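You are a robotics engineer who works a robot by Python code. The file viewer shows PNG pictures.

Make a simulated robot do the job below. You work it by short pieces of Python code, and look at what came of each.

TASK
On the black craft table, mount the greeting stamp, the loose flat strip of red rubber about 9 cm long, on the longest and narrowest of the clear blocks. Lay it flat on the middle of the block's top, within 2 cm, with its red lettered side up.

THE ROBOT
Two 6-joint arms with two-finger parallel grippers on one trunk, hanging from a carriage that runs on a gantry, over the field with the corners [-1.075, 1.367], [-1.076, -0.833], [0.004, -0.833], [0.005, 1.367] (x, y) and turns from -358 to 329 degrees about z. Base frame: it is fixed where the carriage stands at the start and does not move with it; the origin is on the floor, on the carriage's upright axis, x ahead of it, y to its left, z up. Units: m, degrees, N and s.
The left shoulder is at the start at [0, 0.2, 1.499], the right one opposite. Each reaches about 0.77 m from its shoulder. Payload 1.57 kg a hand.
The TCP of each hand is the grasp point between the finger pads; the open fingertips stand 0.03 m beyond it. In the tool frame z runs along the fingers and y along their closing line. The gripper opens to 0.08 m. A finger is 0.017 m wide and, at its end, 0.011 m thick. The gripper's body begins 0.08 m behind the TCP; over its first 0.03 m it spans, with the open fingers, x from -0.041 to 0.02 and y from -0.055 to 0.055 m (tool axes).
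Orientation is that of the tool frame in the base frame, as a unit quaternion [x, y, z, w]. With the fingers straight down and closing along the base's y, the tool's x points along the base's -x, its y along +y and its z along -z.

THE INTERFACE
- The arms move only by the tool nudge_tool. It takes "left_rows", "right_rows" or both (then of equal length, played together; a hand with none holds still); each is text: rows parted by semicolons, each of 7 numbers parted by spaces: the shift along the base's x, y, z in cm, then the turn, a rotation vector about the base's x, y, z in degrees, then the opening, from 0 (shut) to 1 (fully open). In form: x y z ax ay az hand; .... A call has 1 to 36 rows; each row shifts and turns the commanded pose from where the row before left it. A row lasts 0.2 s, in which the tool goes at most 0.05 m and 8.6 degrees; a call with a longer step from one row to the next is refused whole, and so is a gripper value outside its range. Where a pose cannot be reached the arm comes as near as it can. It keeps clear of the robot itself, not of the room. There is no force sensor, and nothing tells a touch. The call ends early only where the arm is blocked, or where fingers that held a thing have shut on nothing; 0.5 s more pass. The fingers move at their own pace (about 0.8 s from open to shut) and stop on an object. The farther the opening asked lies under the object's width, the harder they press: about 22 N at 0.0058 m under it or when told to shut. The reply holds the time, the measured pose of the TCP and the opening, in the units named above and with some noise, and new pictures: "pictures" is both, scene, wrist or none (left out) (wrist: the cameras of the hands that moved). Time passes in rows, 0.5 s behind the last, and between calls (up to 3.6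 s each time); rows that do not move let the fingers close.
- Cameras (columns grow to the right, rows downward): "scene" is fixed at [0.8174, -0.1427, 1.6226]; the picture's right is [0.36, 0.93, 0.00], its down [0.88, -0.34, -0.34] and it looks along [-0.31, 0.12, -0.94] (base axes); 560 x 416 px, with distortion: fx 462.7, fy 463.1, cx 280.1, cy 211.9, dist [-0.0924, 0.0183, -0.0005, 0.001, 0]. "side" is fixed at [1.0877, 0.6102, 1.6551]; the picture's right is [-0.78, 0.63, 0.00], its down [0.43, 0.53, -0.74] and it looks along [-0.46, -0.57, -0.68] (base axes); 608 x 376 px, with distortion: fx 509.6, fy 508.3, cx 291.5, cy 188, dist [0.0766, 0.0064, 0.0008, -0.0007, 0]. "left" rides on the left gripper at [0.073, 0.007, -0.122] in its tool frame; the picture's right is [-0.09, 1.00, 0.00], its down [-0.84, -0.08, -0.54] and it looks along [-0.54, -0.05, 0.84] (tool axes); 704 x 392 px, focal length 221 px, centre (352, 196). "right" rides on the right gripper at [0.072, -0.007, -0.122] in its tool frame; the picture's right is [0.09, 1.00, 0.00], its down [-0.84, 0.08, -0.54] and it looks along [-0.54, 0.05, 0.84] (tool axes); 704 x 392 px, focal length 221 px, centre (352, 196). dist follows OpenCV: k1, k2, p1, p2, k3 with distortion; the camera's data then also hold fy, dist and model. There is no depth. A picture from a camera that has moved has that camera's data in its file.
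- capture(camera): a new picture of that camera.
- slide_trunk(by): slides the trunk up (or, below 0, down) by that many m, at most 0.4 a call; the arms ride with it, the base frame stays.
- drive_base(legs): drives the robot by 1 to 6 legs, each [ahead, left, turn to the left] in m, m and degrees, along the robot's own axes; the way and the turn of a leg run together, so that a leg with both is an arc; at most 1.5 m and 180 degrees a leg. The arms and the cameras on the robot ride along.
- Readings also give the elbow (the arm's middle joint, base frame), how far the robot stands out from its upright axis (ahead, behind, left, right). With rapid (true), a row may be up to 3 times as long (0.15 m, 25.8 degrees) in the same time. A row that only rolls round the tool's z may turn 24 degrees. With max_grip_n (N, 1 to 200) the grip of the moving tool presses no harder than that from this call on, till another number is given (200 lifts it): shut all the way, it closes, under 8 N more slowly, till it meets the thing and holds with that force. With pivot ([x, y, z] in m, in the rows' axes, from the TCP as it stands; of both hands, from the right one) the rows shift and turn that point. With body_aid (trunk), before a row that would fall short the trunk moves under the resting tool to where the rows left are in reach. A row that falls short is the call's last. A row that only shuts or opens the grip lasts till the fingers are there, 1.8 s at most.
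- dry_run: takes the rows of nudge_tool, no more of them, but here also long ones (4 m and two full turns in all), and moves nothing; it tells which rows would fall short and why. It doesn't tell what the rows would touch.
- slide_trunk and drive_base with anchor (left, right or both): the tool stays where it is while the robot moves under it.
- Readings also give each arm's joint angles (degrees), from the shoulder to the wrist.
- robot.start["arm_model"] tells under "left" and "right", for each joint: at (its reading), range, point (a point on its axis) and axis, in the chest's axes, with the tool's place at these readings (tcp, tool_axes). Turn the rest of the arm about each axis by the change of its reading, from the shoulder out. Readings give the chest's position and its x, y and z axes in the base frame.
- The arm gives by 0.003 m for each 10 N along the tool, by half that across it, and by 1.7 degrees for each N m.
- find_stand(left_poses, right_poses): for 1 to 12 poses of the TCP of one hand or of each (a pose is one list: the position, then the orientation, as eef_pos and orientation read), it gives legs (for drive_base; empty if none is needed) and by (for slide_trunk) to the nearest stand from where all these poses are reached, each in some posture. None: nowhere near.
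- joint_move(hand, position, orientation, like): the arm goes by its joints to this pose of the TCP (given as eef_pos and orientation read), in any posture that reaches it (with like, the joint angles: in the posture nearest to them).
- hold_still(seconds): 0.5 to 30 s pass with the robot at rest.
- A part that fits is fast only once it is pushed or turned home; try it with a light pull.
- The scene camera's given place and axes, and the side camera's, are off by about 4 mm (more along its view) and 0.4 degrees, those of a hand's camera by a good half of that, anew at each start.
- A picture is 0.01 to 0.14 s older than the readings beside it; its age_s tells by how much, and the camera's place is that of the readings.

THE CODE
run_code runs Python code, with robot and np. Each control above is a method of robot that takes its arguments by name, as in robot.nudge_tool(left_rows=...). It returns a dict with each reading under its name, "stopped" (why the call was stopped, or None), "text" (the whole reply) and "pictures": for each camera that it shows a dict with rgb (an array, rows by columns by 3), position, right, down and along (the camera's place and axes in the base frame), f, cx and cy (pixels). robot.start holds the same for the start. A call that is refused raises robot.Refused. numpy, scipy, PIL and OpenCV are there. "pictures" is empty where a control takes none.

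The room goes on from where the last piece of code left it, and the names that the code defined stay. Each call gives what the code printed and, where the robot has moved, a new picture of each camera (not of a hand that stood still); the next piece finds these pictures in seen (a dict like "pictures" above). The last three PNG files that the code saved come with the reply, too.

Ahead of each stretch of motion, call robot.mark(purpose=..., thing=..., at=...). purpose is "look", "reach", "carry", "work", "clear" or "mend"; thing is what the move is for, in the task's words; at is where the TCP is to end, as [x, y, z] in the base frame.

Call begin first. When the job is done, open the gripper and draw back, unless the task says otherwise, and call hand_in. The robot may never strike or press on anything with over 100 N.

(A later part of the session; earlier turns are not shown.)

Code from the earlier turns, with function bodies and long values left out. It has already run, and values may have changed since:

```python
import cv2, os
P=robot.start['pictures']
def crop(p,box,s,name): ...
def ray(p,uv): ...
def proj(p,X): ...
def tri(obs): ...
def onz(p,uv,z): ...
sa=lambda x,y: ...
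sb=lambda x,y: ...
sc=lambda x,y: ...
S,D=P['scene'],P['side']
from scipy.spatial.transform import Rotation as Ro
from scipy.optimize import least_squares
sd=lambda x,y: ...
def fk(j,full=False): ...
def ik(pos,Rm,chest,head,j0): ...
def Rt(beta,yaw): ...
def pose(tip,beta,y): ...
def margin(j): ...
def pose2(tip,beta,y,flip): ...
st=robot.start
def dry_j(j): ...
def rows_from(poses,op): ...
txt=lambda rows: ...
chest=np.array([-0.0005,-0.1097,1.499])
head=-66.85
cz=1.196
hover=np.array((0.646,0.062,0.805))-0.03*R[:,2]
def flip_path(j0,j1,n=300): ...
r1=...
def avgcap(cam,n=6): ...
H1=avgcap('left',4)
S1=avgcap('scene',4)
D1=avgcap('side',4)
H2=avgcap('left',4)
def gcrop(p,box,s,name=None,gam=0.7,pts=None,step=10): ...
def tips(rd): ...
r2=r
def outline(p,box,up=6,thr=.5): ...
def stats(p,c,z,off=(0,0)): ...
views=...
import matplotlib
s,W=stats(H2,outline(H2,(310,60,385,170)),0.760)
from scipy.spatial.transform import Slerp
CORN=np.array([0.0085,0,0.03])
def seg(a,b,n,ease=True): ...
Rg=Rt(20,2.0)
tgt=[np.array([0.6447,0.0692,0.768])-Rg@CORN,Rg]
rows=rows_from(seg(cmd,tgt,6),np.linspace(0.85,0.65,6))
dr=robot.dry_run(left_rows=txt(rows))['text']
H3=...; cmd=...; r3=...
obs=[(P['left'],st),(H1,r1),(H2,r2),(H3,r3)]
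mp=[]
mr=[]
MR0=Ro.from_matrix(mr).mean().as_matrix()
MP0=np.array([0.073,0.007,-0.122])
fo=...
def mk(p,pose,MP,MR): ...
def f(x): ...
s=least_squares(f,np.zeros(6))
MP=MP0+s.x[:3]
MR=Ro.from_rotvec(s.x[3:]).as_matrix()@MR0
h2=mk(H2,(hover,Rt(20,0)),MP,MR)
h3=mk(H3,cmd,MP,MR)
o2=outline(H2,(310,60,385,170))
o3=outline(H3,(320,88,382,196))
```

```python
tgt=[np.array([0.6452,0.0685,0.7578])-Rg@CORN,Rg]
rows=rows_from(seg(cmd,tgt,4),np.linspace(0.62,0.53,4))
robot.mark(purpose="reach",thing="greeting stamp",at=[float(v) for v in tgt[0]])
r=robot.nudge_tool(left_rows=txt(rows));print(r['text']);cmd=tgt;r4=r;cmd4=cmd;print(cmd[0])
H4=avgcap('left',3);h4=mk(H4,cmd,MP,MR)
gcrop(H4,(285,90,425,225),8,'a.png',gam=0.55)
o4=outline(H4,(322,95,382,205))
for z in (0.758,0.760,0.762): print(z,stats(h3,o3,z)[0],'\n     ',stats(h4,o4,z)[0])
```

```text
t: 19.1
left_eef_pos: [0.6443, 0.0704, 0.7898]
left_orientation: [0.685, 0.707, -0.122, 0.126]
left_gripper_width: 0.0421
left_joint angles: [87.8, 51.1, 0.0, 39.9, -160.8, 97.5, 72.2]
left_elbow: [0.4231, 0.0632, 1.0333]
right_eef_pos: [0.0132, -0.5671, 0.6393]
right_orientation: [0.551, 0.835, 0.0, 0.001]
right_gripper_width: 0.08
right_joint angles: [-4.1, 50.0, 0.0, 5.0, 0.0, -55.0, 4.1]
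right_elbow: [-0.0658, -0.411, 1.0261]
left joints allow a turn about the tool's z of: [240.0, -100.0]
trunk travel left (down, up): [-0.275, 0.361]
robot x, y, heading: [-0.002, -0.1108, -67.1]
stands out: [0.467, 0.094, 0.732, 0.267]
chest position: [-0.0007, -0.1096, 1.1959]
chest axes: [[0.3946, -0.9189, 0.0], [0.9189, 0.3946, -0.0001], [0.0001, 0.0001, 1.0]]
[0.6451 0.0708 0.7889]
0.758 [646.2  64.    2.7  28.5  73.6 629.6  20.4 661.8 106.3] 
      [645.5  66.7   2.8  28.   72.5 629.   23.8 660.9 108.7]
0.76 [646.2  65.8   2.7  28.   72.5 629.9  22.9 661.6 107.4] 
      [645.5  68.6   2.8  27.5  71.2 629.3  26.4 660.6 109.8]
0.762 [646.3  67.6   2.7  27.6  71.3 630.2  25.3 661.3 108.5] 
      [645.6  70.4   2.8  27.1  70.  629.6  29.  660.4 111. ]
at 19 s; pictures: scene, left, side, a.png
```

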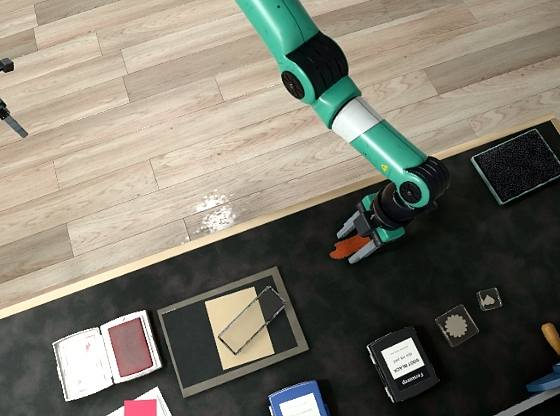

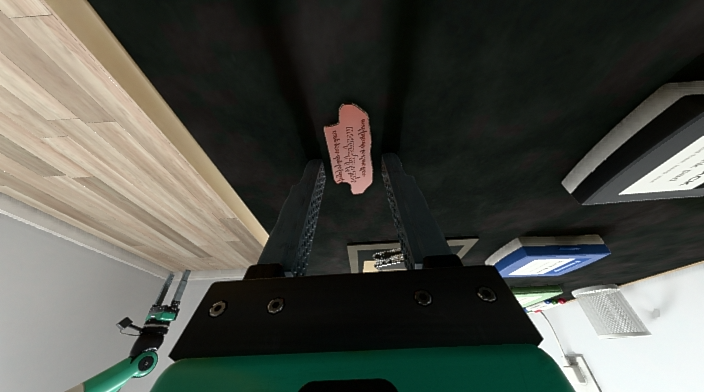

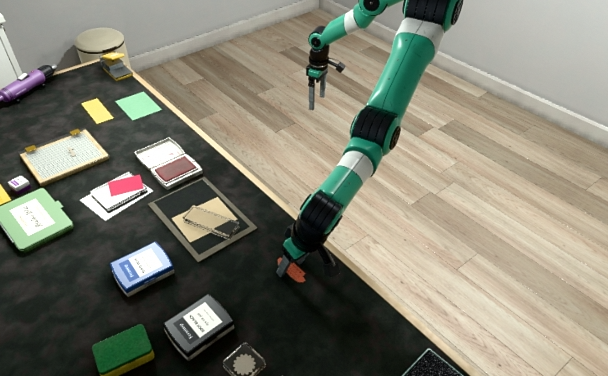

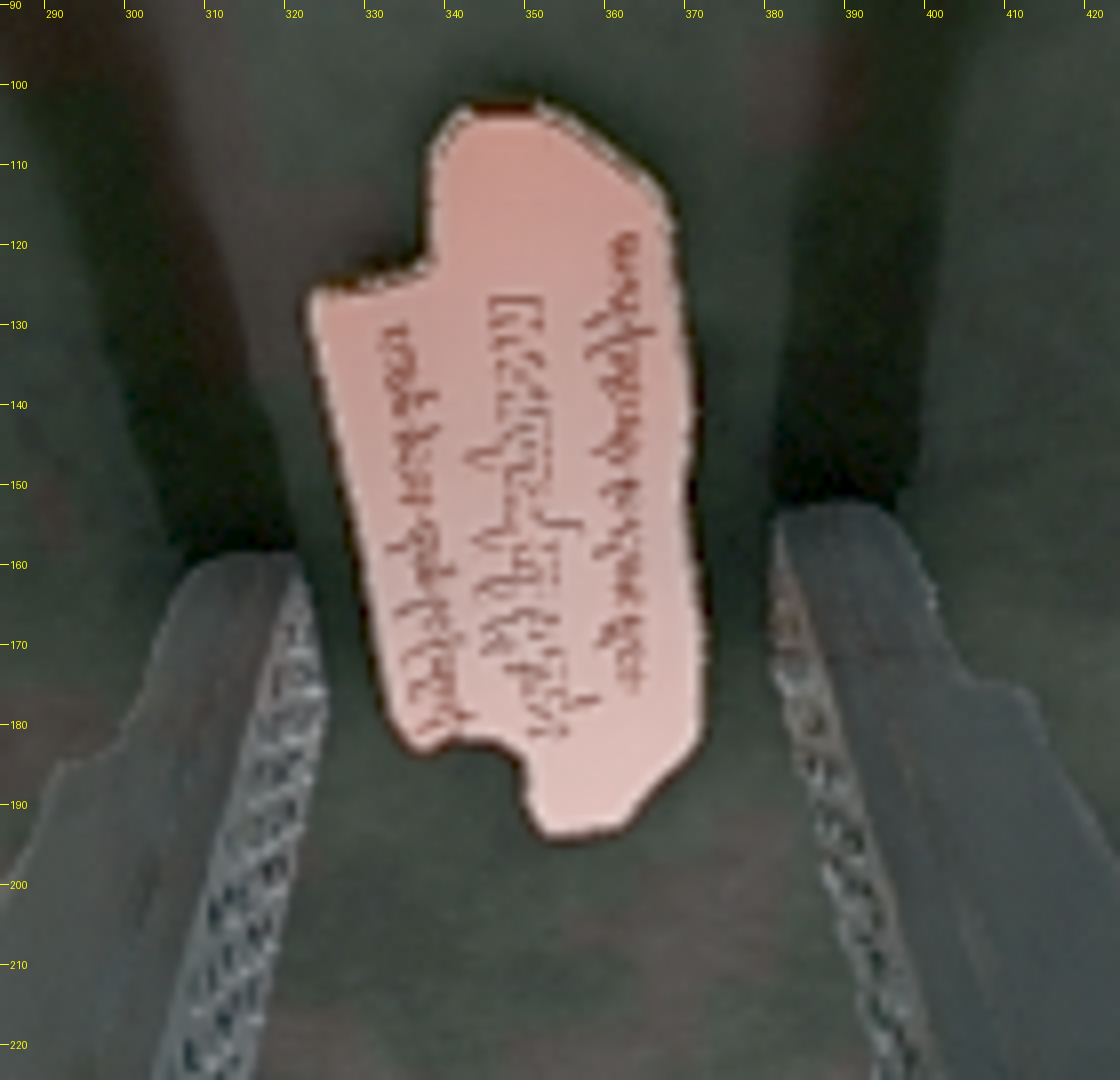

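```python
cmd=[cmd[0]+[-0.0003,0,0.001],cmd[1]]
robot.mark(purpose="reach",thing="greeting stamp",at=[float(v) for v in cmd[0]])
r=robot.nudge_tool(left_rows="-0.03 0 0.1 0 0 0 0.46; 0 0 0 0 0 0 0",max_grip_n=12);print(r['text']);r5=r;cmd5=cmd
H5=avgcap('left',3);h5=mk(H5,cmd,MP,MR);S5=avgcap('scene',3)
gcrop(H5,(285,90,425,225),8,'a.png',gam=0.55)
o5=outline(H5,(318,92,382,205));print(stats(h5,o5,0.760)[0])
```

```text
t: 20.5
left_eef_pos: [0.6463, 0.0687, 0.7915]
left_orientation: [0.685, 0.707, -0.122, 0.125]
left_gripper_width: 0.0291
left_joint angles: [87.8, 51.4, 0.0, 39.2, -160.9, 97.2, 72.0]
left_elbow: [0.4215, 0.0663, 1.0334]
right_eef_pos: [0.0135, -0.567, 0.6392]
right_orientation: [0.551, 0.835, 0.0, 0.001]
right_gripper_width: 0.08
right_joint angles: [-4.1, 50.0, 0.0, 5.0, 0.0, -55.0, 4.1]
right_elbow: [-0.0658, -0.411, 1.0261]
left joints allow a turn about the tool's z of: [240.0, -100.0]
trunk travel left (down, up): [-0.275, 0.361]
robot x, y, heading: [-0.0019, -0.1108, -67.1]
stands out: [0.467, 0.094, 0.734, 0.267]
chest position: [-0.0005, -0.1095, 1.1958]
chest axes: [[0.3946, -0.9188, 0.0], [0.9188, 0.3946, 0.0001], [-0.0001, 0.0, 1.0]]
[646.   67.1   2.9  27.4  72.3 629.8  24.5 661.2 108.5]
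at 20 s; pictures: scene, left, side, a.png
```

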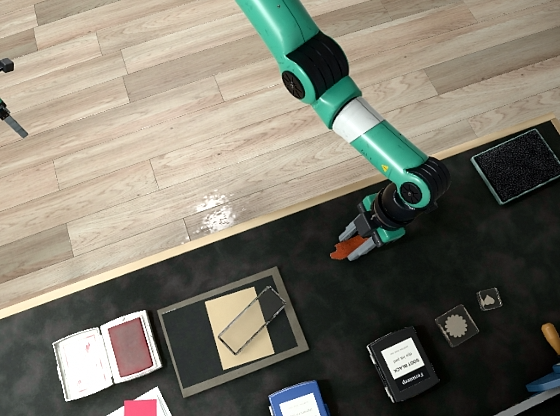

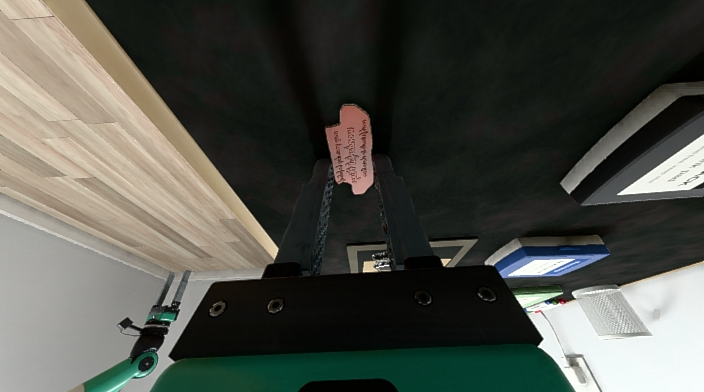

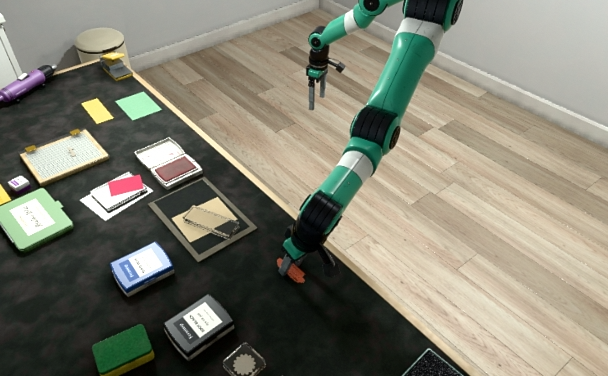

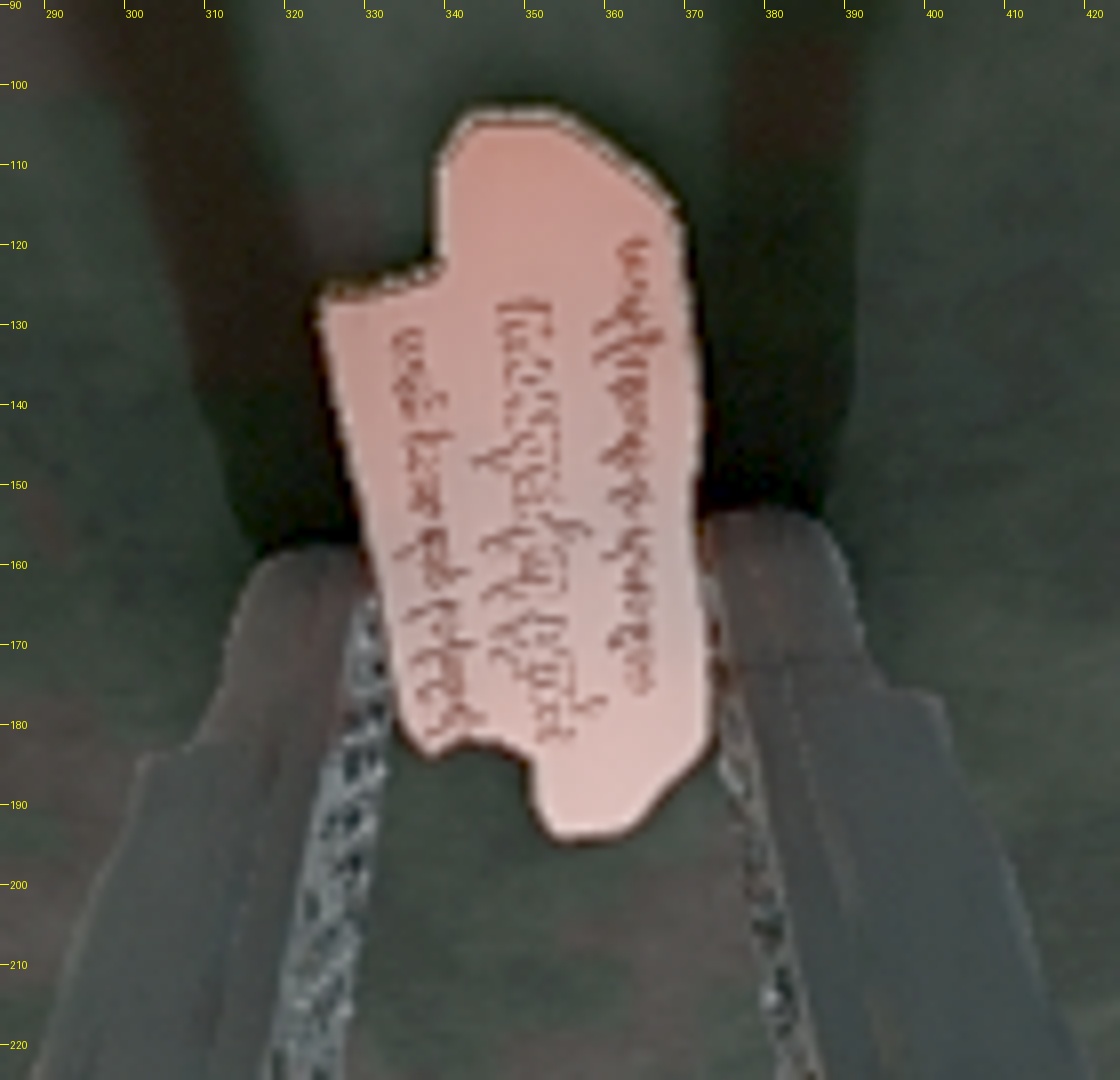

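```python
h1=mk(H1,(hover+[0,0,0.303],Rt(20,0)),MP,MR)
oS=np.array([-.2,1.8]);oD=np.array([.6,3])
g1=lambda x,y:(320+x/6-.5,y/6-.5)
g2=lambda x,y:(260+x/5-.5,50+y/5-.5)
gr=lambda x,y:(290+x/9-.5,225+y/9-.5)
R0=P['right']
T={'mat1':[(S,sb(695,50)+oS),(D,sc(643,287)+oD),(h1,g1(155,602)),(h2,g2(449,838)),(R0,gr(895,118))],
'mat2':[(S,sb(953,712)+oS),(D,sc(290,492)+oD),(h1,g1(605,551))],
'card1':[(S,sb(120,335)+oS),(D,sc(405,100)+oD),(h1,g1(225,908)),(h2,g2(528,1041)),(R0,gr(159,128))],
'card2':[(S,sb(268,882)+oS),(D,sc(130,231)+oD),(h1,g1(506,893))],
'card3':[(S,sb(677,743)+oS),(D,sc(243,375)+oD),(h1,g1(541,703)),(h2,g2(833,910))],
'card4':[(S,sb(513,213)+oS),(h1,g1(220,719)),(h2,g2(532,925)),(R0,gr(630,178))],
'b1':[(S,sb(228,612)+oS),(D,sc(262,153)+oD),(h1,g1(385,912)),(h2,g2(725,1066)),(R0,gr(180,420))],
'b2':[(S,sb(362,753)+oS),(D,sc(203,227)+oD),(h1,g1(484,860)),(h2,g2(846,1043))],
'b3':[(S,sb(768,345)+oS),(D,sc(480,335)+oD),(h1,g1(364,620)),(h2,g2(720,898)),(R0,gr(795,415))],
'b4':[(S,sb(632,207)+oS),(D,sc(533,252)+oD),(h1,g1(249,682)),(h2,g2(580,938)),(R0,gr(745,290))]}
X={}
for k,o in T.items():
    X[k],e=tri(o);print(k,X[k],e)
B=np.array([X['b%d'%i] for i in (1,2,3,4)]);ax=(B[2]+B[3]-B[0]-B[1])/2
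print(B.mean(0),np.linalg.norm(ax),np.degrees(np.arctan2(-ax[0],ax[1])),np.linalg.norm(B[0]-B[1]),np.linalg.norm(B[2]-B[3]))
gcrop(H2,(340,200,440,275),10,'a.png',pts=proj(h2,B))
```

```text
mat1 [ 0.6314 -0.0799  0.7608] [0.0005, 0.0008, 0.0014, 0.0004, 0.0014]
mat2 [ 0.7939 -0.0791  0.7595] [0.0006, 0.0007, 0.0008]
card1 [ 0.6468 -0.2296  0.7613] [0.0013, 0.0006, 0.0017, 0.0006, 0.0033]
card2 [ 0.7737 -0.2357  0.7596] [0.0008, 0.0006, 0.0002]
card3 [ 0.7706 -0.1447  0.7538] [0.0091, 0.0049, 0.009, 0.022]
card4 [ 0.652  -0.1326  0.7616] [0.0007, 0.0026, 0.0, 0.002]
b1 [ 0.7173 -0.2241  0.7782] [0.0007, 0.001, 0.0014, 0.0013, 0.0027]
b2 [ 0.7571 -0.2033  0.7775] [0.0022, 0.0012, 0.0025, 0.0016]
b3 [ 0.7043 -0.0888  0.7775] [0.0007, 0.0025, 0.0033, 0.0026, 0.0034]
b4 [ 0.6643 -0.1071  0.7794] [0.0002, 0.0003, 0.0033, 0.001, 0.0022]
[ 0.7108 -0.1558  0.7781] 0.12725593372978017 24.555350136545883 0.04482542028628113 0.04403180332845386
at 20 s; pictures: a.png
```

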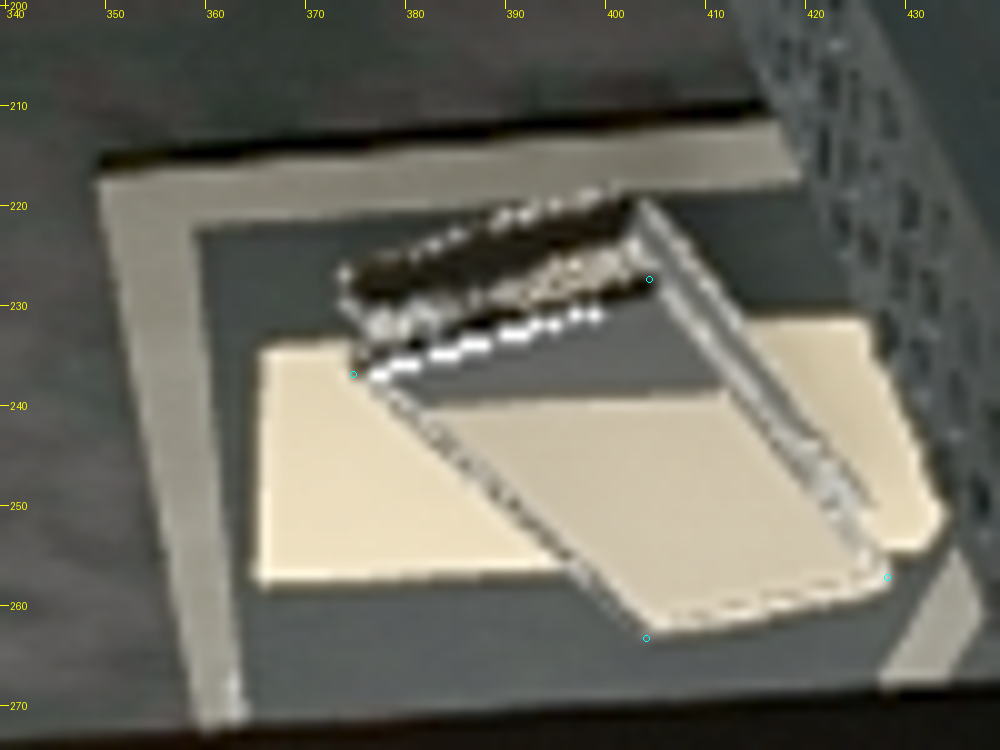

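```python
Rp=Rt(20,24.5);Rz=Ro.from_euler('z',22.5,degrees=True).as_matrix()
offs=np.array([0.6455-0.6449,0.0665-0.0685,0])
cornP=np.array([0.7108,-0.1558,0.795])-Rz@offs
tgt=[cornP-Rp@CORN,Rp]
up=[cmd[0]+[0.003,-0.01,0.04],cmd[1]]
lift=[(cmd[0]+np.array([0.003*v**3,-0.01*v**3,0.04*v]),cmd[1]) for v in (0,.08,.25,.5,.78,1)]
n=13;car=seg(up,tgt,n);car=[(p+[0,0,0.025*np.sin(np.pi*k/n)],R) for k,(p,R) in enumerate(car)]
ra,rb=rows_from(lift,0),rows_from(car,0)
dr=robot.dry_run(left_rows=txt(np.r_[ra,rb]))['text'];print(dr)
if 'every row' in dr:
    robot.mark(purpose="carry",thing="greeting stamp",at=[float(v) for v in tgt[0]-[0,0,0.016]])
    r=robot.nudge_tool(left_rows=txt(ra),pictures='wrist');cmd=up;H6=r['pictures']['left']
    s6=stats(h5,outline(H6,(305,60,395,215)),0.760)[0];s5=stats(h5,o5,0.760)[0];print(r['left_gripper_width'],r['stopped'],s5,s6)
    if r['left_gripper_width']>0.025 and np.abs(s6-s5).max()<4:
        r=robot.nudge_tool(left_rows=txt(rb));cmd=tgt
    print(r['text'],cmd[0]);r7=r;cmd7=cmd
    H7=avgcap('left',3);h7=mk(H7,cmd,MP,MR);S7=avgcap('scene',3);D7=avgcap('side',3)
    gcrop(H7,(270,40,440,230),6,'a.png',pts=proj(h7,B))
    gcrop(S7,(200,260,310,370),9,'b.png')
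```

```text
every row is in reach
0.0292 None [646.   67.1   2.9  27.4  72.3 629.8  24.5 661.2 108.5] [646.   67.4   2.7  27.3  72.9 629.8  24.5 661.2 109. ]
t: 25.2
left_eef_pos: [0.7078, -0.1529, 0.8274]
left_orientation: [0.533, 0.828, -0.094, 0.148]
left_gripper_width: 0.0289
left_joint angles: [60.7, 51.0, 0.0, 48.7, -162.8, 89.1, 121.9]
left_elbow: [0.4368, -0.0561, 1.0324]
right_eef_pos: [0.0134, -0.567, 0.6392]
right_orientation: [0.551, 0.835, 0.0, 0.001]
right_gripper_width: 0.08
right_joint angles: [-4.1, 50.0, 0.0, 5.0, 0.0, -55.0, 4.1]
right_elbow: [-0.0658, -0.411, 1.0261]
left joints allow a turn about the tool's z of: [290.0, -50.0]
trunk travel left (down, up): [-0.275, 0.361]
robot x, y, heading: [-0.0019, -0.1108, -67.1]
stands out: [0.467, 0.094, 0.678, 0.267]
chest position: [-0.0006, -0.1095, 1.1958]
chest axes: [[0.3946, -0.9188, 0.0], [0.9188, 0.3946, 0.0], [0.0, 0.0, 1.0]] [ 0.7085 -0.1521  0.8261]
at 25 s; pictures: scene, left, side, a.png, b.png
```

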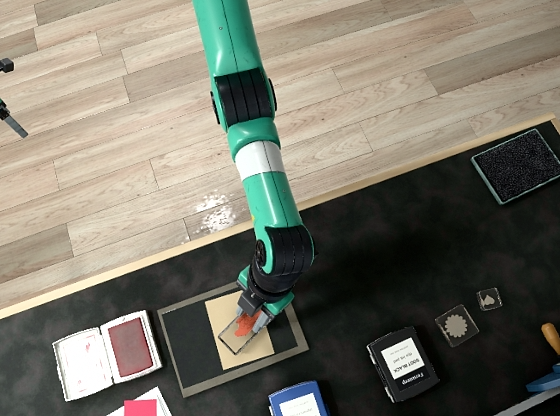

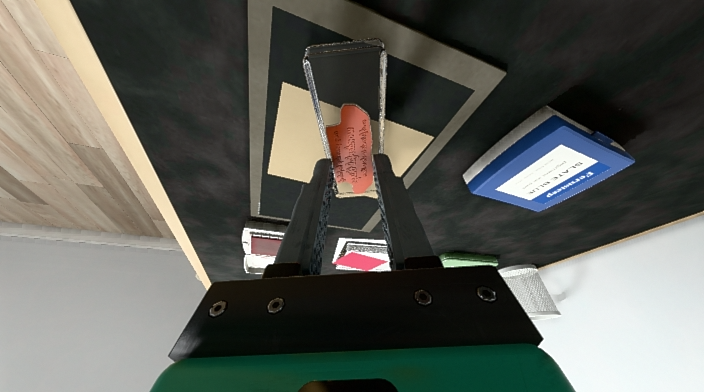

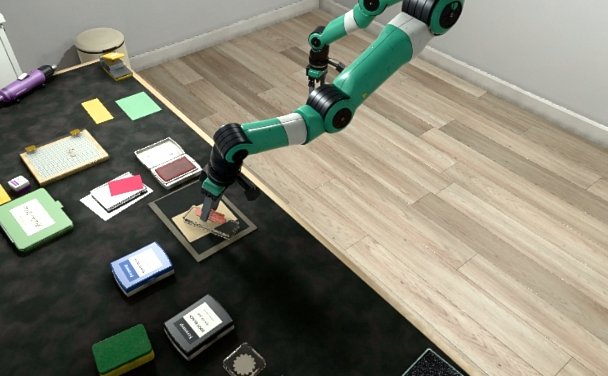

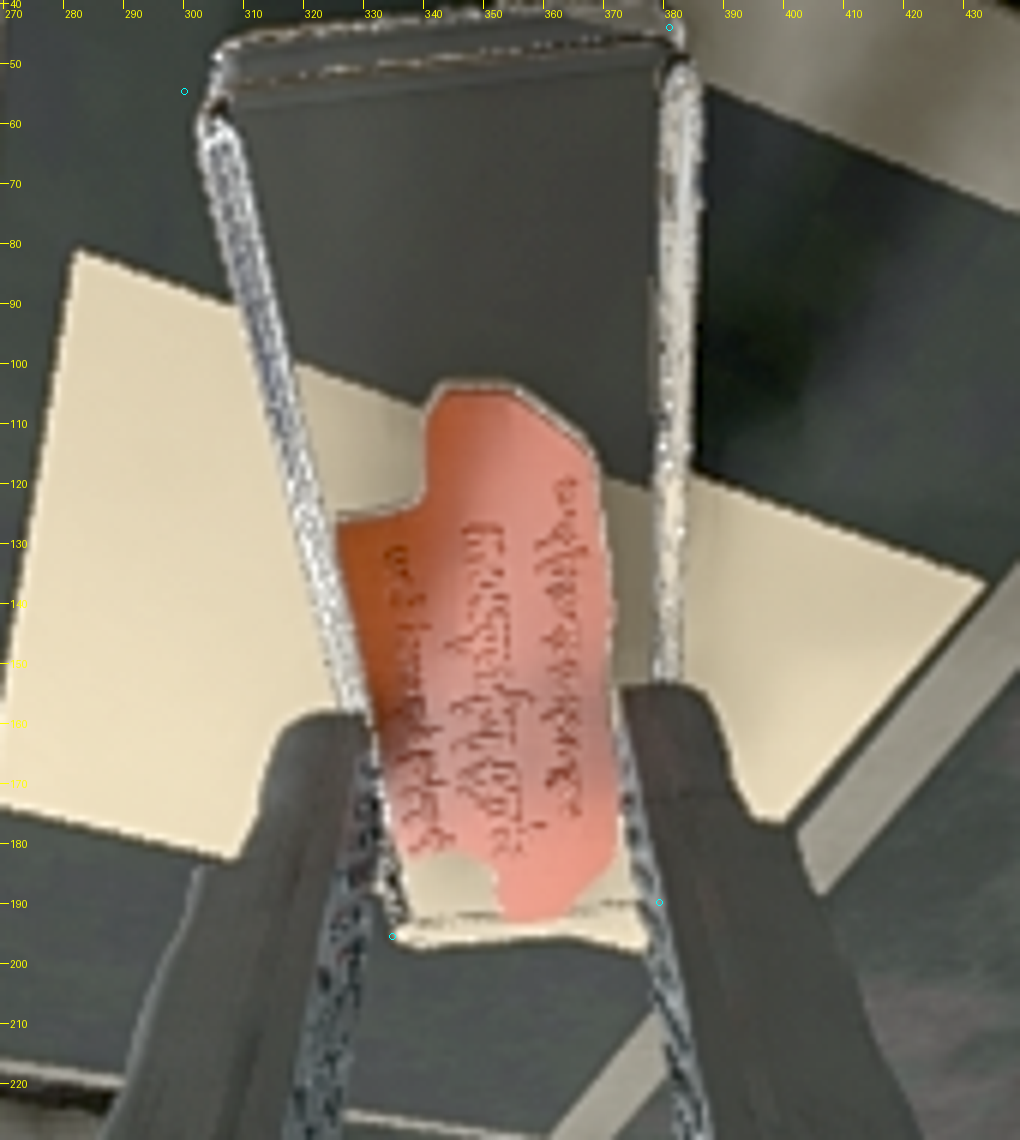

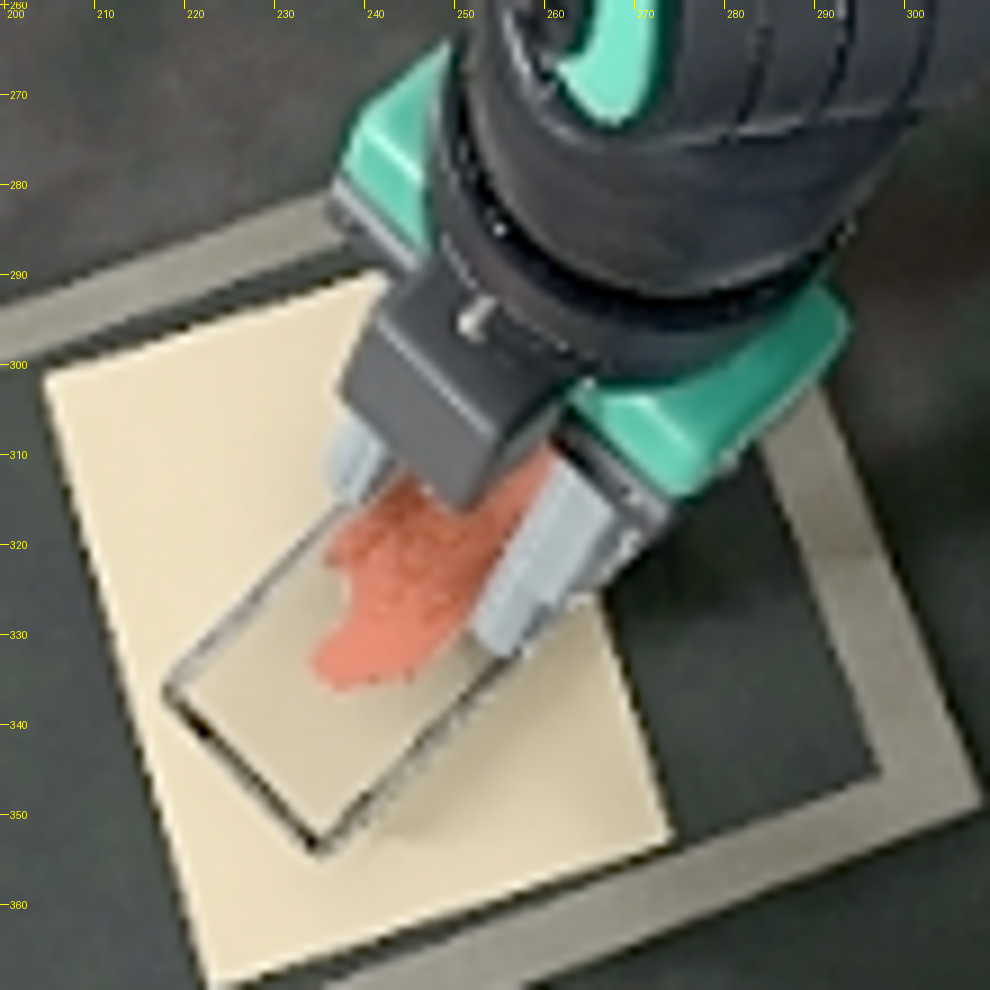

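```python
c7=[(334,194.5),(379,189.5),(386,46),(302.5,55.3)]
for z in (0.774,0.776,0.778,0.780,0.782):
    b=np.array([onz(h7,u,z) for u in c7]);ax=(b[2]+b[3]-b[0]-b[1])/2
    bs=np.array([onz(S,T['b%d'%i][0][1],z) for i in (1,2,3,4)]);axs=(bs[2]+bs[3]-bs[0]-bs[1])/2
    print(z,b.mean(0),np.linalg.norm(ax).round(4),np.degrees(np.arctan2(-ax[0],ax[1])).round(1),np.linalg.norm(b[2]-b[3]).round(4),np.linalg.norm(b[0]-b[1]).round(4),'| S',bs.mean(0),np.linalg.norm(axs).round(4))
for i in range(4): print(tri(T['b%d'%(i+1)]+[(h7,c7[i])]),tri([T['b%d'%(i+1)][3],(h7,c7[i])]))
print('card4',tri(T['card4']+[(h7,(282,81))]),tri([T['card4'][2],(h7,(282,81))]));print('card3',tri(T['card3'][:3]+[(h7,(433.5,136))]))
print('mat2',tri(T['mat2']+[(h7,(507.5,72.5))]))
print('stamp in hand',stats(h7,o5,0.795+0.0012)[0])
# block height from its near face: bottom edge on the mat, top edge above it
for zb in (0.761,0.763):
    bot=onz(h2,(388,221.7),zb);print(bot,[(z,onz(h2,(388.6,233),z)[1].round(4)) for z in (0.778,0.780,0.782,0.784)])
    bot=onz(h7,(344,41.7),zb);print(bot,[(z,onz(h7,(344.5,50.3),z)[1].round(4)) for z in (0.778,0.780,0.782,0.784)])
gcrop(H7,(290,25,400,85),10,'a.png');gcrop(D7,(170,185,255,250),12,'b.png')
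```

```text
0.774 [ 0.7124 -0.1583  0.774 ] 0.1285 23.5 0.0471 0.0465 | S [ 0.7103 -0.1564  0.774 ] 0.128
0.776 [ 0.7118 -0.1568  0.776 ] 0.1267 23.5 0.0464 0.0458 | S [ 0.7105 -0.1564  0.776 ] 0.1277
0.778 [ 0.7112 -0.1553  0.778 ] 0.1249 23.5 0.0457 0.0451 | S [ 0.7108 -0.1564  0.778 ] 0.1274
0.78 [ 0.7106 -0.1538  0.78  ] 0.123 23.5 0.045 0.0445 | S [ 0.711  -0.1563  0.78  ] 0.1271
0.782 [ 0.71   -0.1523  0.782 ] 0.1212 23.5 0.0444 0.0438 | S [ 0.7113 -0.1563  0.782 ] 0.1268
(array([ 0.7171, -0.2241,  0.778 ]), [0.0008, 0.0008, 0.0011, 0.0013, 0.0029, 0.0011]) (array([ 0.7174, -0.225 ,  0.7765]), [0.0009, 0.0009])
(array([ 0.757 , -0.2034,  0.7772]), [0.0021, 0.0012, 0.0025, 0.0018, 0.0004]) (array([ 0.7561, -0.2009,  0.7795]), [0.0008, 0.0008])
(array([ 0.7048, -0.0886,  0.7778]), [0.0008, 0.0028, 0.0032, 0.0028, 0.0033, 0.0023]) (array([ 0.7044, -0.0878,  0.7808]), [0.0019, 0.0019])
(array([ 0.6645, -0.1071,  0.7794]), [0.0002, 0.0005, 0.0034, 0.0008, 0.0022, 0.001]) (array([ 0.6654, -0.1068,  0.7798]), [0.0002, 0.0002])
card4 (array([ 0.6526, -0.1329,  0.7615]), [0.0001, 0.0031, 0.0006, 0.0015, 0.0022]) (array([ 0.6532, -0.1349,  0.7602]), [0.0012, 0.0012])
card3 (array([ 0.7784, -0.139 ,  0.7615]), [0.0007, 0.0003, 0.0018, 0.0016])
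mat2 (array([ 0.7943, -0.0791,  0.7612]), [0.0004, 0.0004, 0.0019, 0.002])
stamp in hand [ 711.  -155.    25.4   27.4   72.3  686.2 -194.4  735.8 -115.8]
[ 0.6849 -0.099   0.761 ] [(0.778, np.float64(-0.1007)), (0.78, np.float64(-0.0968)), (0.782, np.float64(-0.0929)), (0.784, np.float64(-0.089))]
[ 0.6869 -0.0991  0.761 ] [(0.778, np.float64(-0.0977)), (0.78, np.float64(-0.0971)), (0.782, np.float64(-0.0964)), (0.784, np.float64(-0.0958))]
[ 0.6845 -0.0955  0.763 ] [(0.778, np.float64(-0.1007)), (0.78, np.float64(-0.0968)), (0.782, np.float64(-0.0929)), (0.784, np.float64(-0.089))]
[ 0.6867 -0.0985  0.763 ] [(0.778, np.float64(-0.0977)), (0.78, np.float64(-0.0971)), (0.782, np.float64(-0.0964)), (0.784, np.float64(-0.0958))]
at 25 s; pictures: a.png, b.png
```

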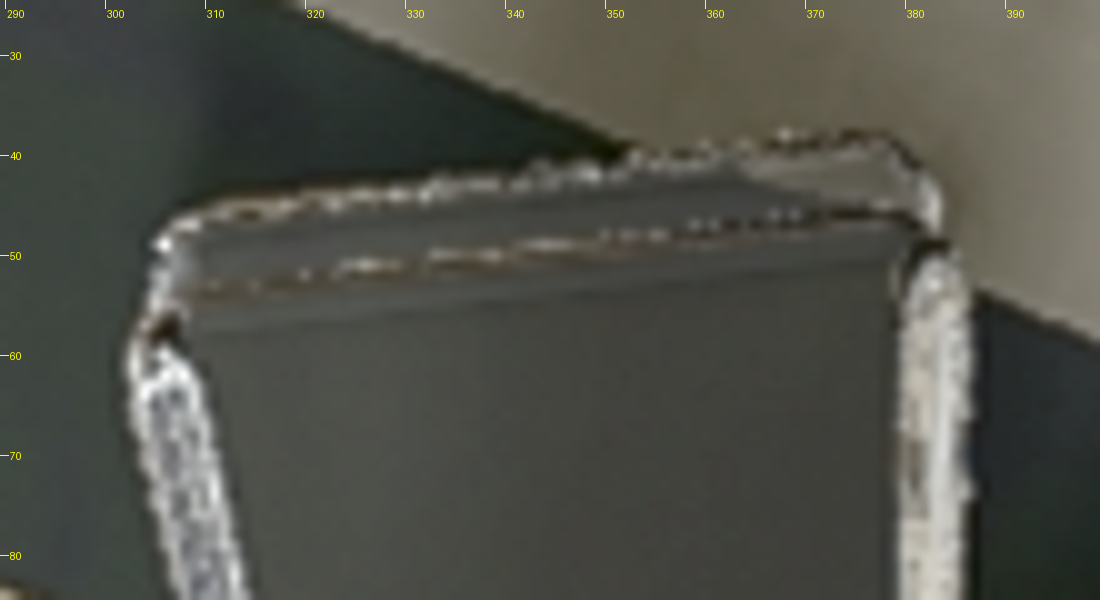

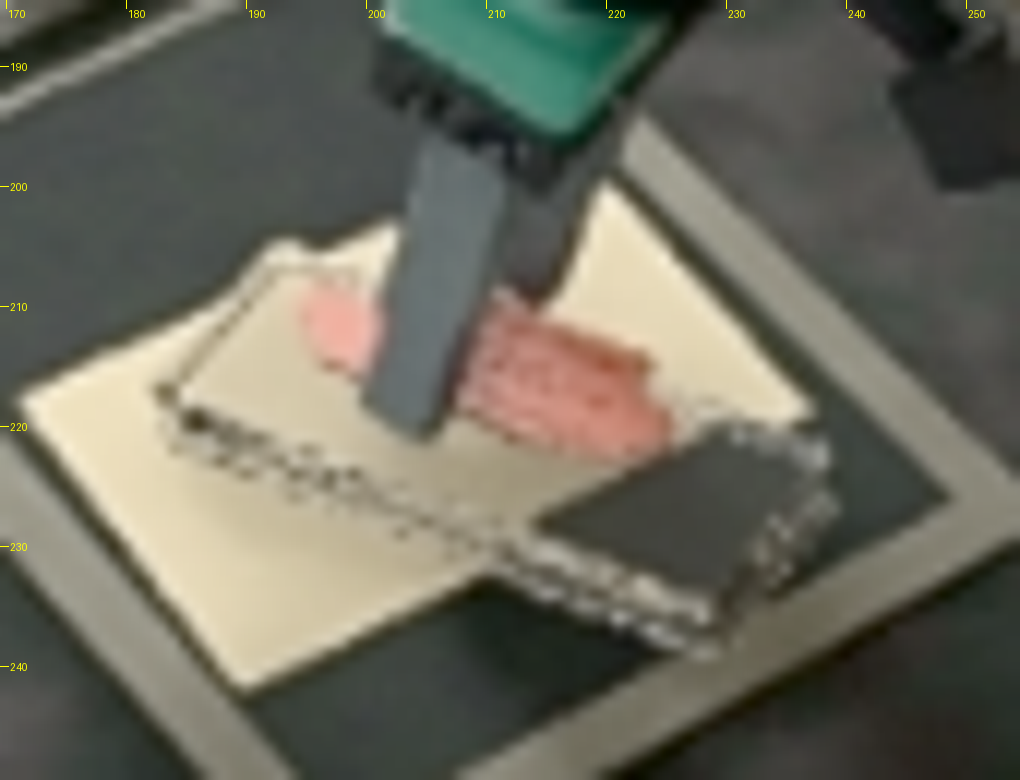

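```python
Rp=Rt(20,23.8);tgt=[cornP+[0.0003,-0.0003,-0.016]-Rp@CORN,Rp]
rows=rows_from(seg(cmd,tgt,5),0)
robot.mark(purpose="carry",thing="greeting stamp",at=[float(v) for v in tgt[0]])
r=robot.nudge_tool(left_rows=txt(rows));cmd=tgt;print(r['text'],cmd[0]);r8=r;cmd8=cmd
H8=avgcap('left',3);h8=mk(H8,cmd,MP,MR);S8=avgcap('scene',3);D8=avgcap('side',3)
ref=[onz(h7,u,0.778) for u in c7]+[onz(h7,u,0.762) for u in [(282,81),(433.5,136)]]
print(proj(h8,np.array(ref)))
gcrop(H8,(270,40,450,230),6,'a.png',pts=proj(h8,np.array(ref)))
gcrop(D8,(170,185,255,250),12,'b.png')
```

```text
t: 26.7
left_eef_pos: [0.7102, -0.1531, 0.8153]
left_orientation: [0.536, 0.825, -0.096, 0.147]
left_gripper_width: 0.0289
left_joint angles: [60.8, 52.2, 0.0, 43.1, -162.4, 85.1, 119.9]
left_elbow: [0.4423, -0.0582, 1.0377]
right_eef_pos: [0.0139, -0.5672, 0.6393]
right_orientation: [0.551, 0.835, 0.0, 0.001]
right_gripper_width: 0.08
right_joint angles: [-4.1, 49.9, 0.0, 5.1, 0.0, -55.0, 4.1]
right_elbow: [-0.0658, -0.411, 1.0261]
left joints allow a turn about the tool's z of: [290.0, -50.0]
trunk travel left (down, up): [-0.275, 0.361]
robot x, y, heading: [-0.0019, -0.1108, -67.1]
stands out: [0.467, 0.094, 0.681, 0.267]
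chest position: [-0.0003, -0.1097, 1.1959]
chest axes: [[0.3945, -0.9189, 0.0003], [0.9189, 0.3945, 0.0003], [-0.0004, 0.0002, 1.0]] [ 0.7089 -0.1524  0.8101]
[[334.3605 207.5755]
 [381.4707 202.2609]
 [388.2909  57.0915]
 [297.4061  68.1941]
 [276.9402  93.6205]
 [438.9723 147.3342]]
at 27 s; pictures: scene, left, side, a.png, b.png
```

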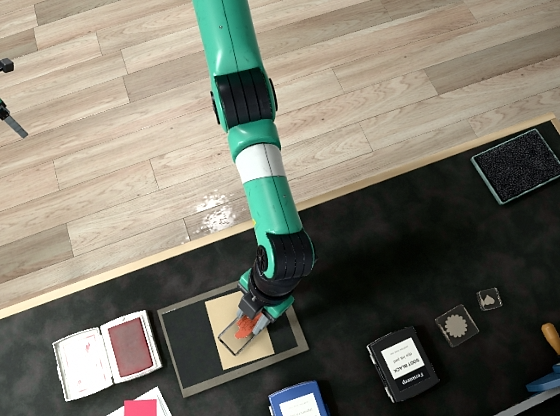

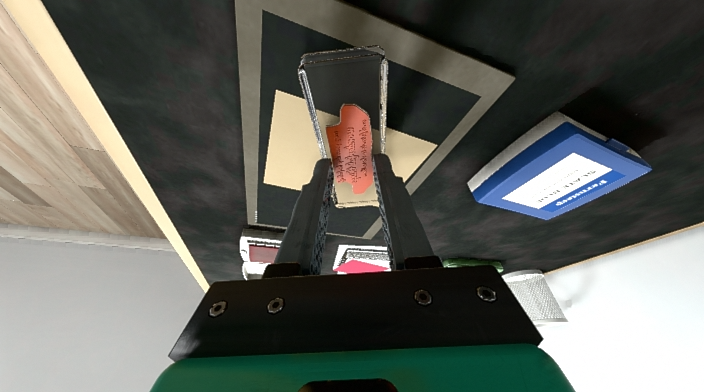

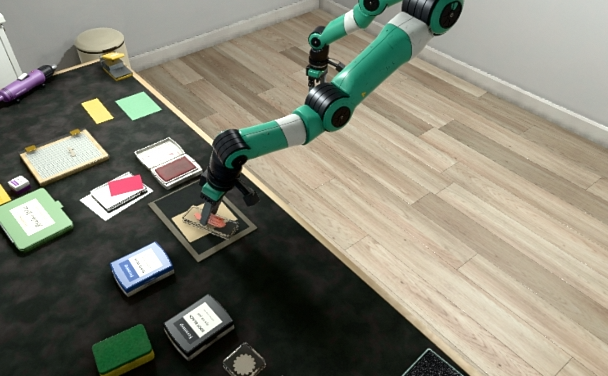

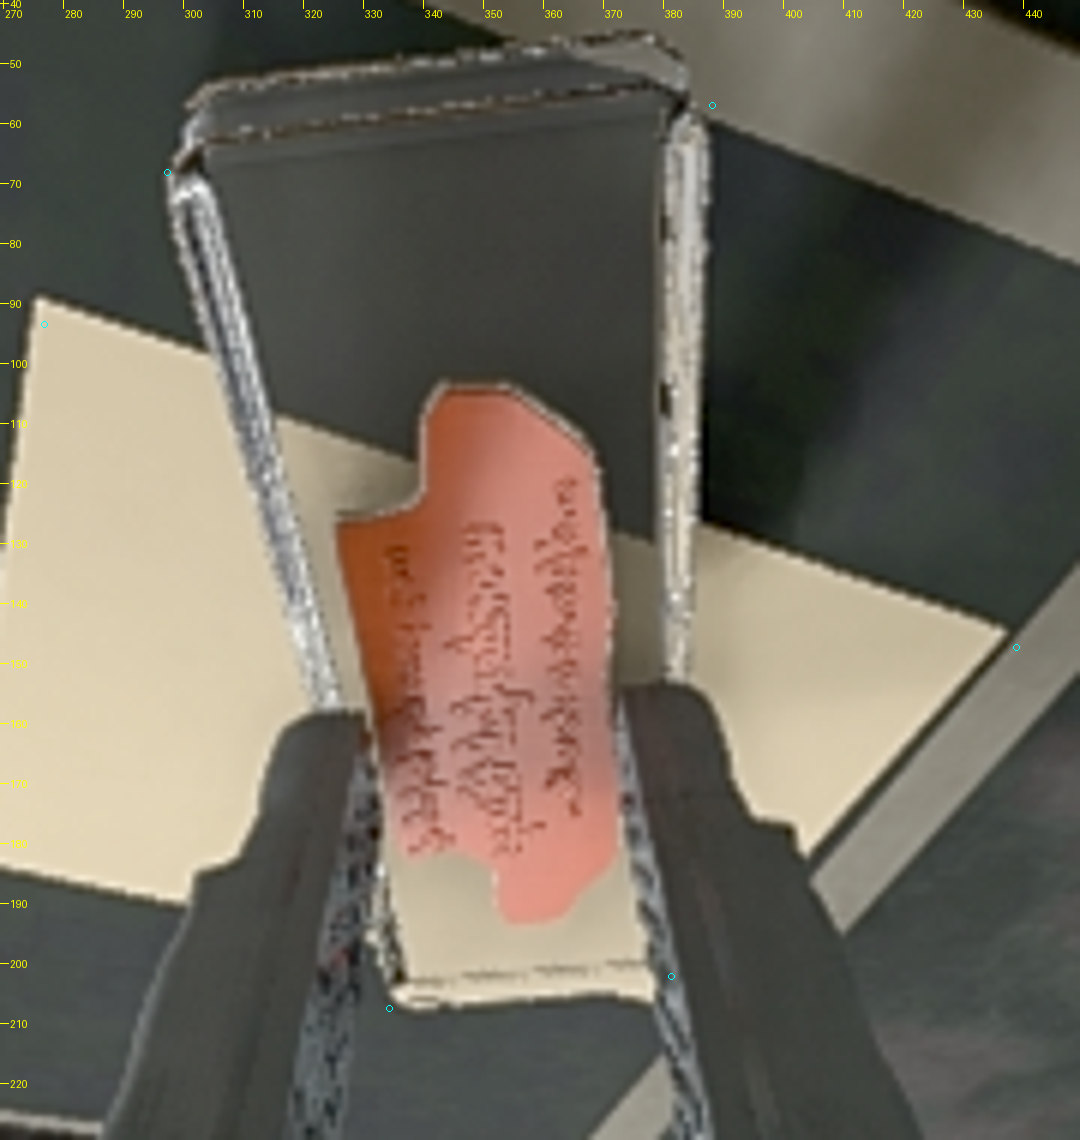

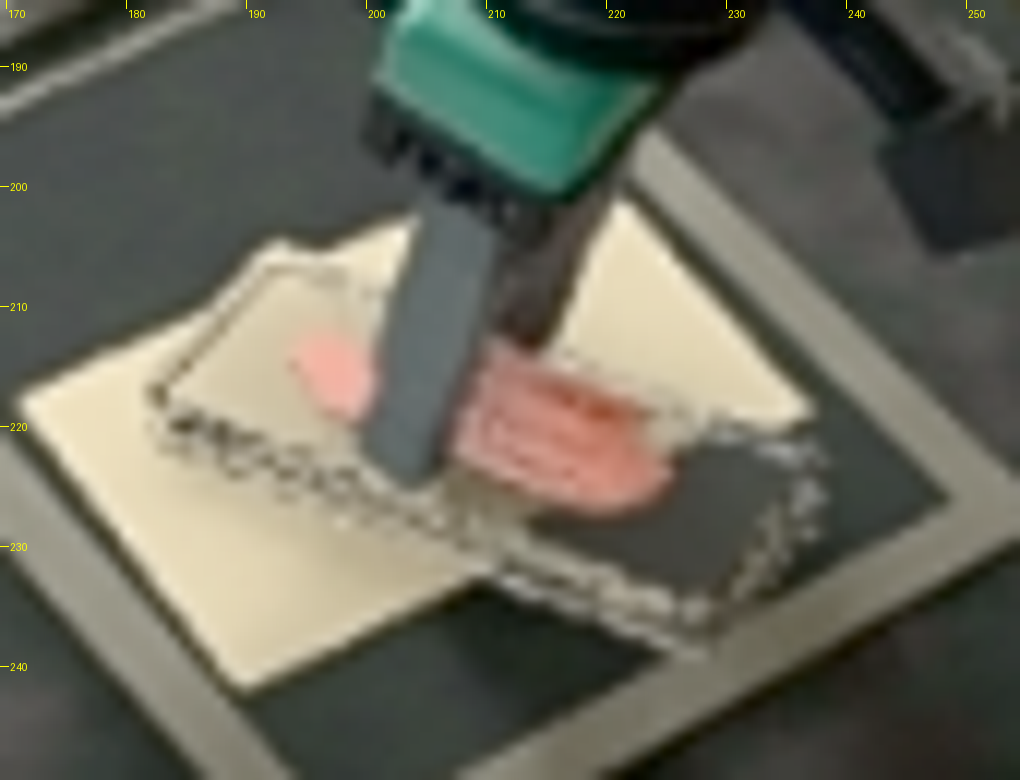

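```python
a=[cmd[0]+[0,0,0.0035],cmd[1]]
Re=Rt(28,22);e=np.array([-0.03,0.07,0.13])
sl=Slerp([0,1],Ro.from_matrix([a[1],Re]))
u=np.linspace(0,1,9);u=u*u*(3-2*u)
back=[(a[0]+e*np.array([v*v,v*v,v]),sl(v*v).as_matrix()) for v in u]
rel=np.array([[0,0,0.35,0,0,0,0],[0,0,0,0,0,0,0.52]]);rb=rows_from(back,[.52,.52,.6,.7,.8,.9,1,1])
print(ik(*back[-1],np.r_[chest[:2],cz],head,[70,45,0,50,-160,100,90]))
dr=robot.dry_run(left_rows=txt(np.r_[rel,rb]))['text'];print(dr)
if 'every row' in dr:
    robot.mark(purpose="clear",thing="greeting stamp",at=[float(v) for v in back[-1][0]])
    r=robot.nudge_tool(left_rows=txt(rel));cmd=a;print(r['left_gripper_width'],r['left_eef_pos'],r['stopped'])
    if r['left_gripper_width']>0.038:
        r=robot.nudge_tool(left_rows=txt(rb));cmd=list(back[-1])
    print(r['text'])
    H9=avgcap('left',3);h9=mk(H9,cmd,MP,MR);S9=avgcap('scene',3);D9=avgcap('side',3)
    gcrop(H9,(290,30,420,170),7,'a.png');gcrop(S9,(200,260,310,370),9,'b.png');gcrop(D9,(170,185,255,250),12,'c.png')
```

```text
(array([  72.7,   49.5,    0. ,   78.2, -149.9,  115.9,  122.3]), 0.0)
left hand would fall short: row 10 (row 10: joint 5 at its end (1 is at the shoulder); short by 0.006 m and 0.0 degrees; the last pose is in reach with the trunk moved by 0.05 m; with body_aid the robot looks for a place from which the rows are in reach)
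at 27 s; pictures: scene, side
```

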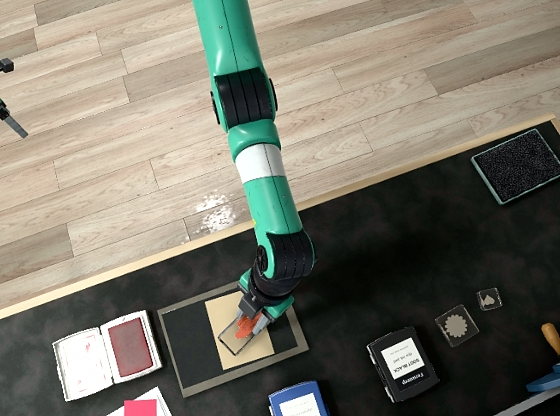

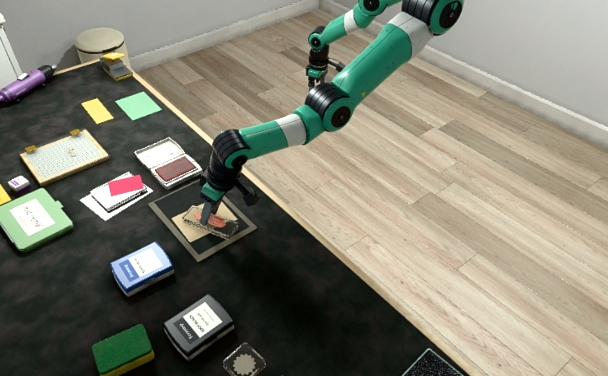

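```python
Re=Rt(30,24);e=np.array([-0.015,0.085,0.115])
sl=Slerp([0,1],Ro.from_matrix([a[1],Re]))
back=[(a[0]+e*np.array([v*v,v*v,v]),sl(v*v).as_matrix()) for v in u]
rb=rows_from(back,[.52,.52,.6,.7,.8,.9,1,1])
print(ik(*back[-1],np.r_[chest[:2],cz],head,[70,45,0,50,-160,100,90]))
dr=robot.dry_run(left_rows=txt(np.r_[rel,rb]))['text'];print(dr)
if 'every row' in dr:
    robot.mark(purpose="clear",thing="greeting stamp",at=[float(v) for v in back[-1][0]])
    r=robot.nudge_tool(left_rows=txt(rel));cmd=a;print(r['left_gripper_width'],r['left_eef_pos'],r['stopped'])
    if r['left_gripper_width']>0.038:
        r=robot.nudge_tool(left_rows=txt(rb));cmd=list(back[-1])
    print(r['text'])
    H9=avgcap('left',3);h9=mk(H9,cmd,MP,MR);S9=avgcap('scene',3);D9=avgcap('side',3)
    gcrop(H9,(290,50,440,190),7,'a.png');gcrop(S9,(200,260,310,370),9,'b.png');gcrop(D9,(170,185,255,250),12,'c.png')
```

```text
(array([  75. ,   49.8,    0. ,   72.4, -149.1,  110.3,  119.8]), 0.0)
every row is in reach
0.0413 [0.7077, -0.1535, 0.8142] None
t: 29.7
left_eef_pos: [0.6933, -0.0674, 0.9274]
left_orientation: [0.528, 0.809, -0.139, 0.217]
left_gripper_width: 0.0798
left_joint angles: [74.7, 49.6, 0.0, 72.7, -149.4, 110.3, 119.7]
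left_elbow: [0.431, 0.0069, 1.0245]
right_eef_pos: [0.0134, -0.5669, 0.6392]
right_orientation: [0.551, 0.835, 0.0, 0.001]
right_gripper_width: 0.08
right_joint angles: [-4.1, 50.0, 0.0, 5.0, 0.0, -55.0, 4.1]
right_elbow: [-0.0645, -0.4133, 1.0271]
left joints allow a turn about the tool's z of: [290.0, -50.0]
trunk travel left (down, up): [-0.275, 0.361]
robot x, y, heading: [-0.0019, -0.1108, -67.1]
stands out: [0.467, 0.094, 0.708, 0.267]
chest position: [-0.0006, -0.1095, 1.1958]
chest axes: [[0.3946, -0.9188, -0.0001], [0.9188, 0.3946, 0.0], [0.0, -0.0001, 1.0]]
at 30 s; pictures: scene, left, side, a.png, b.png, c.png
```

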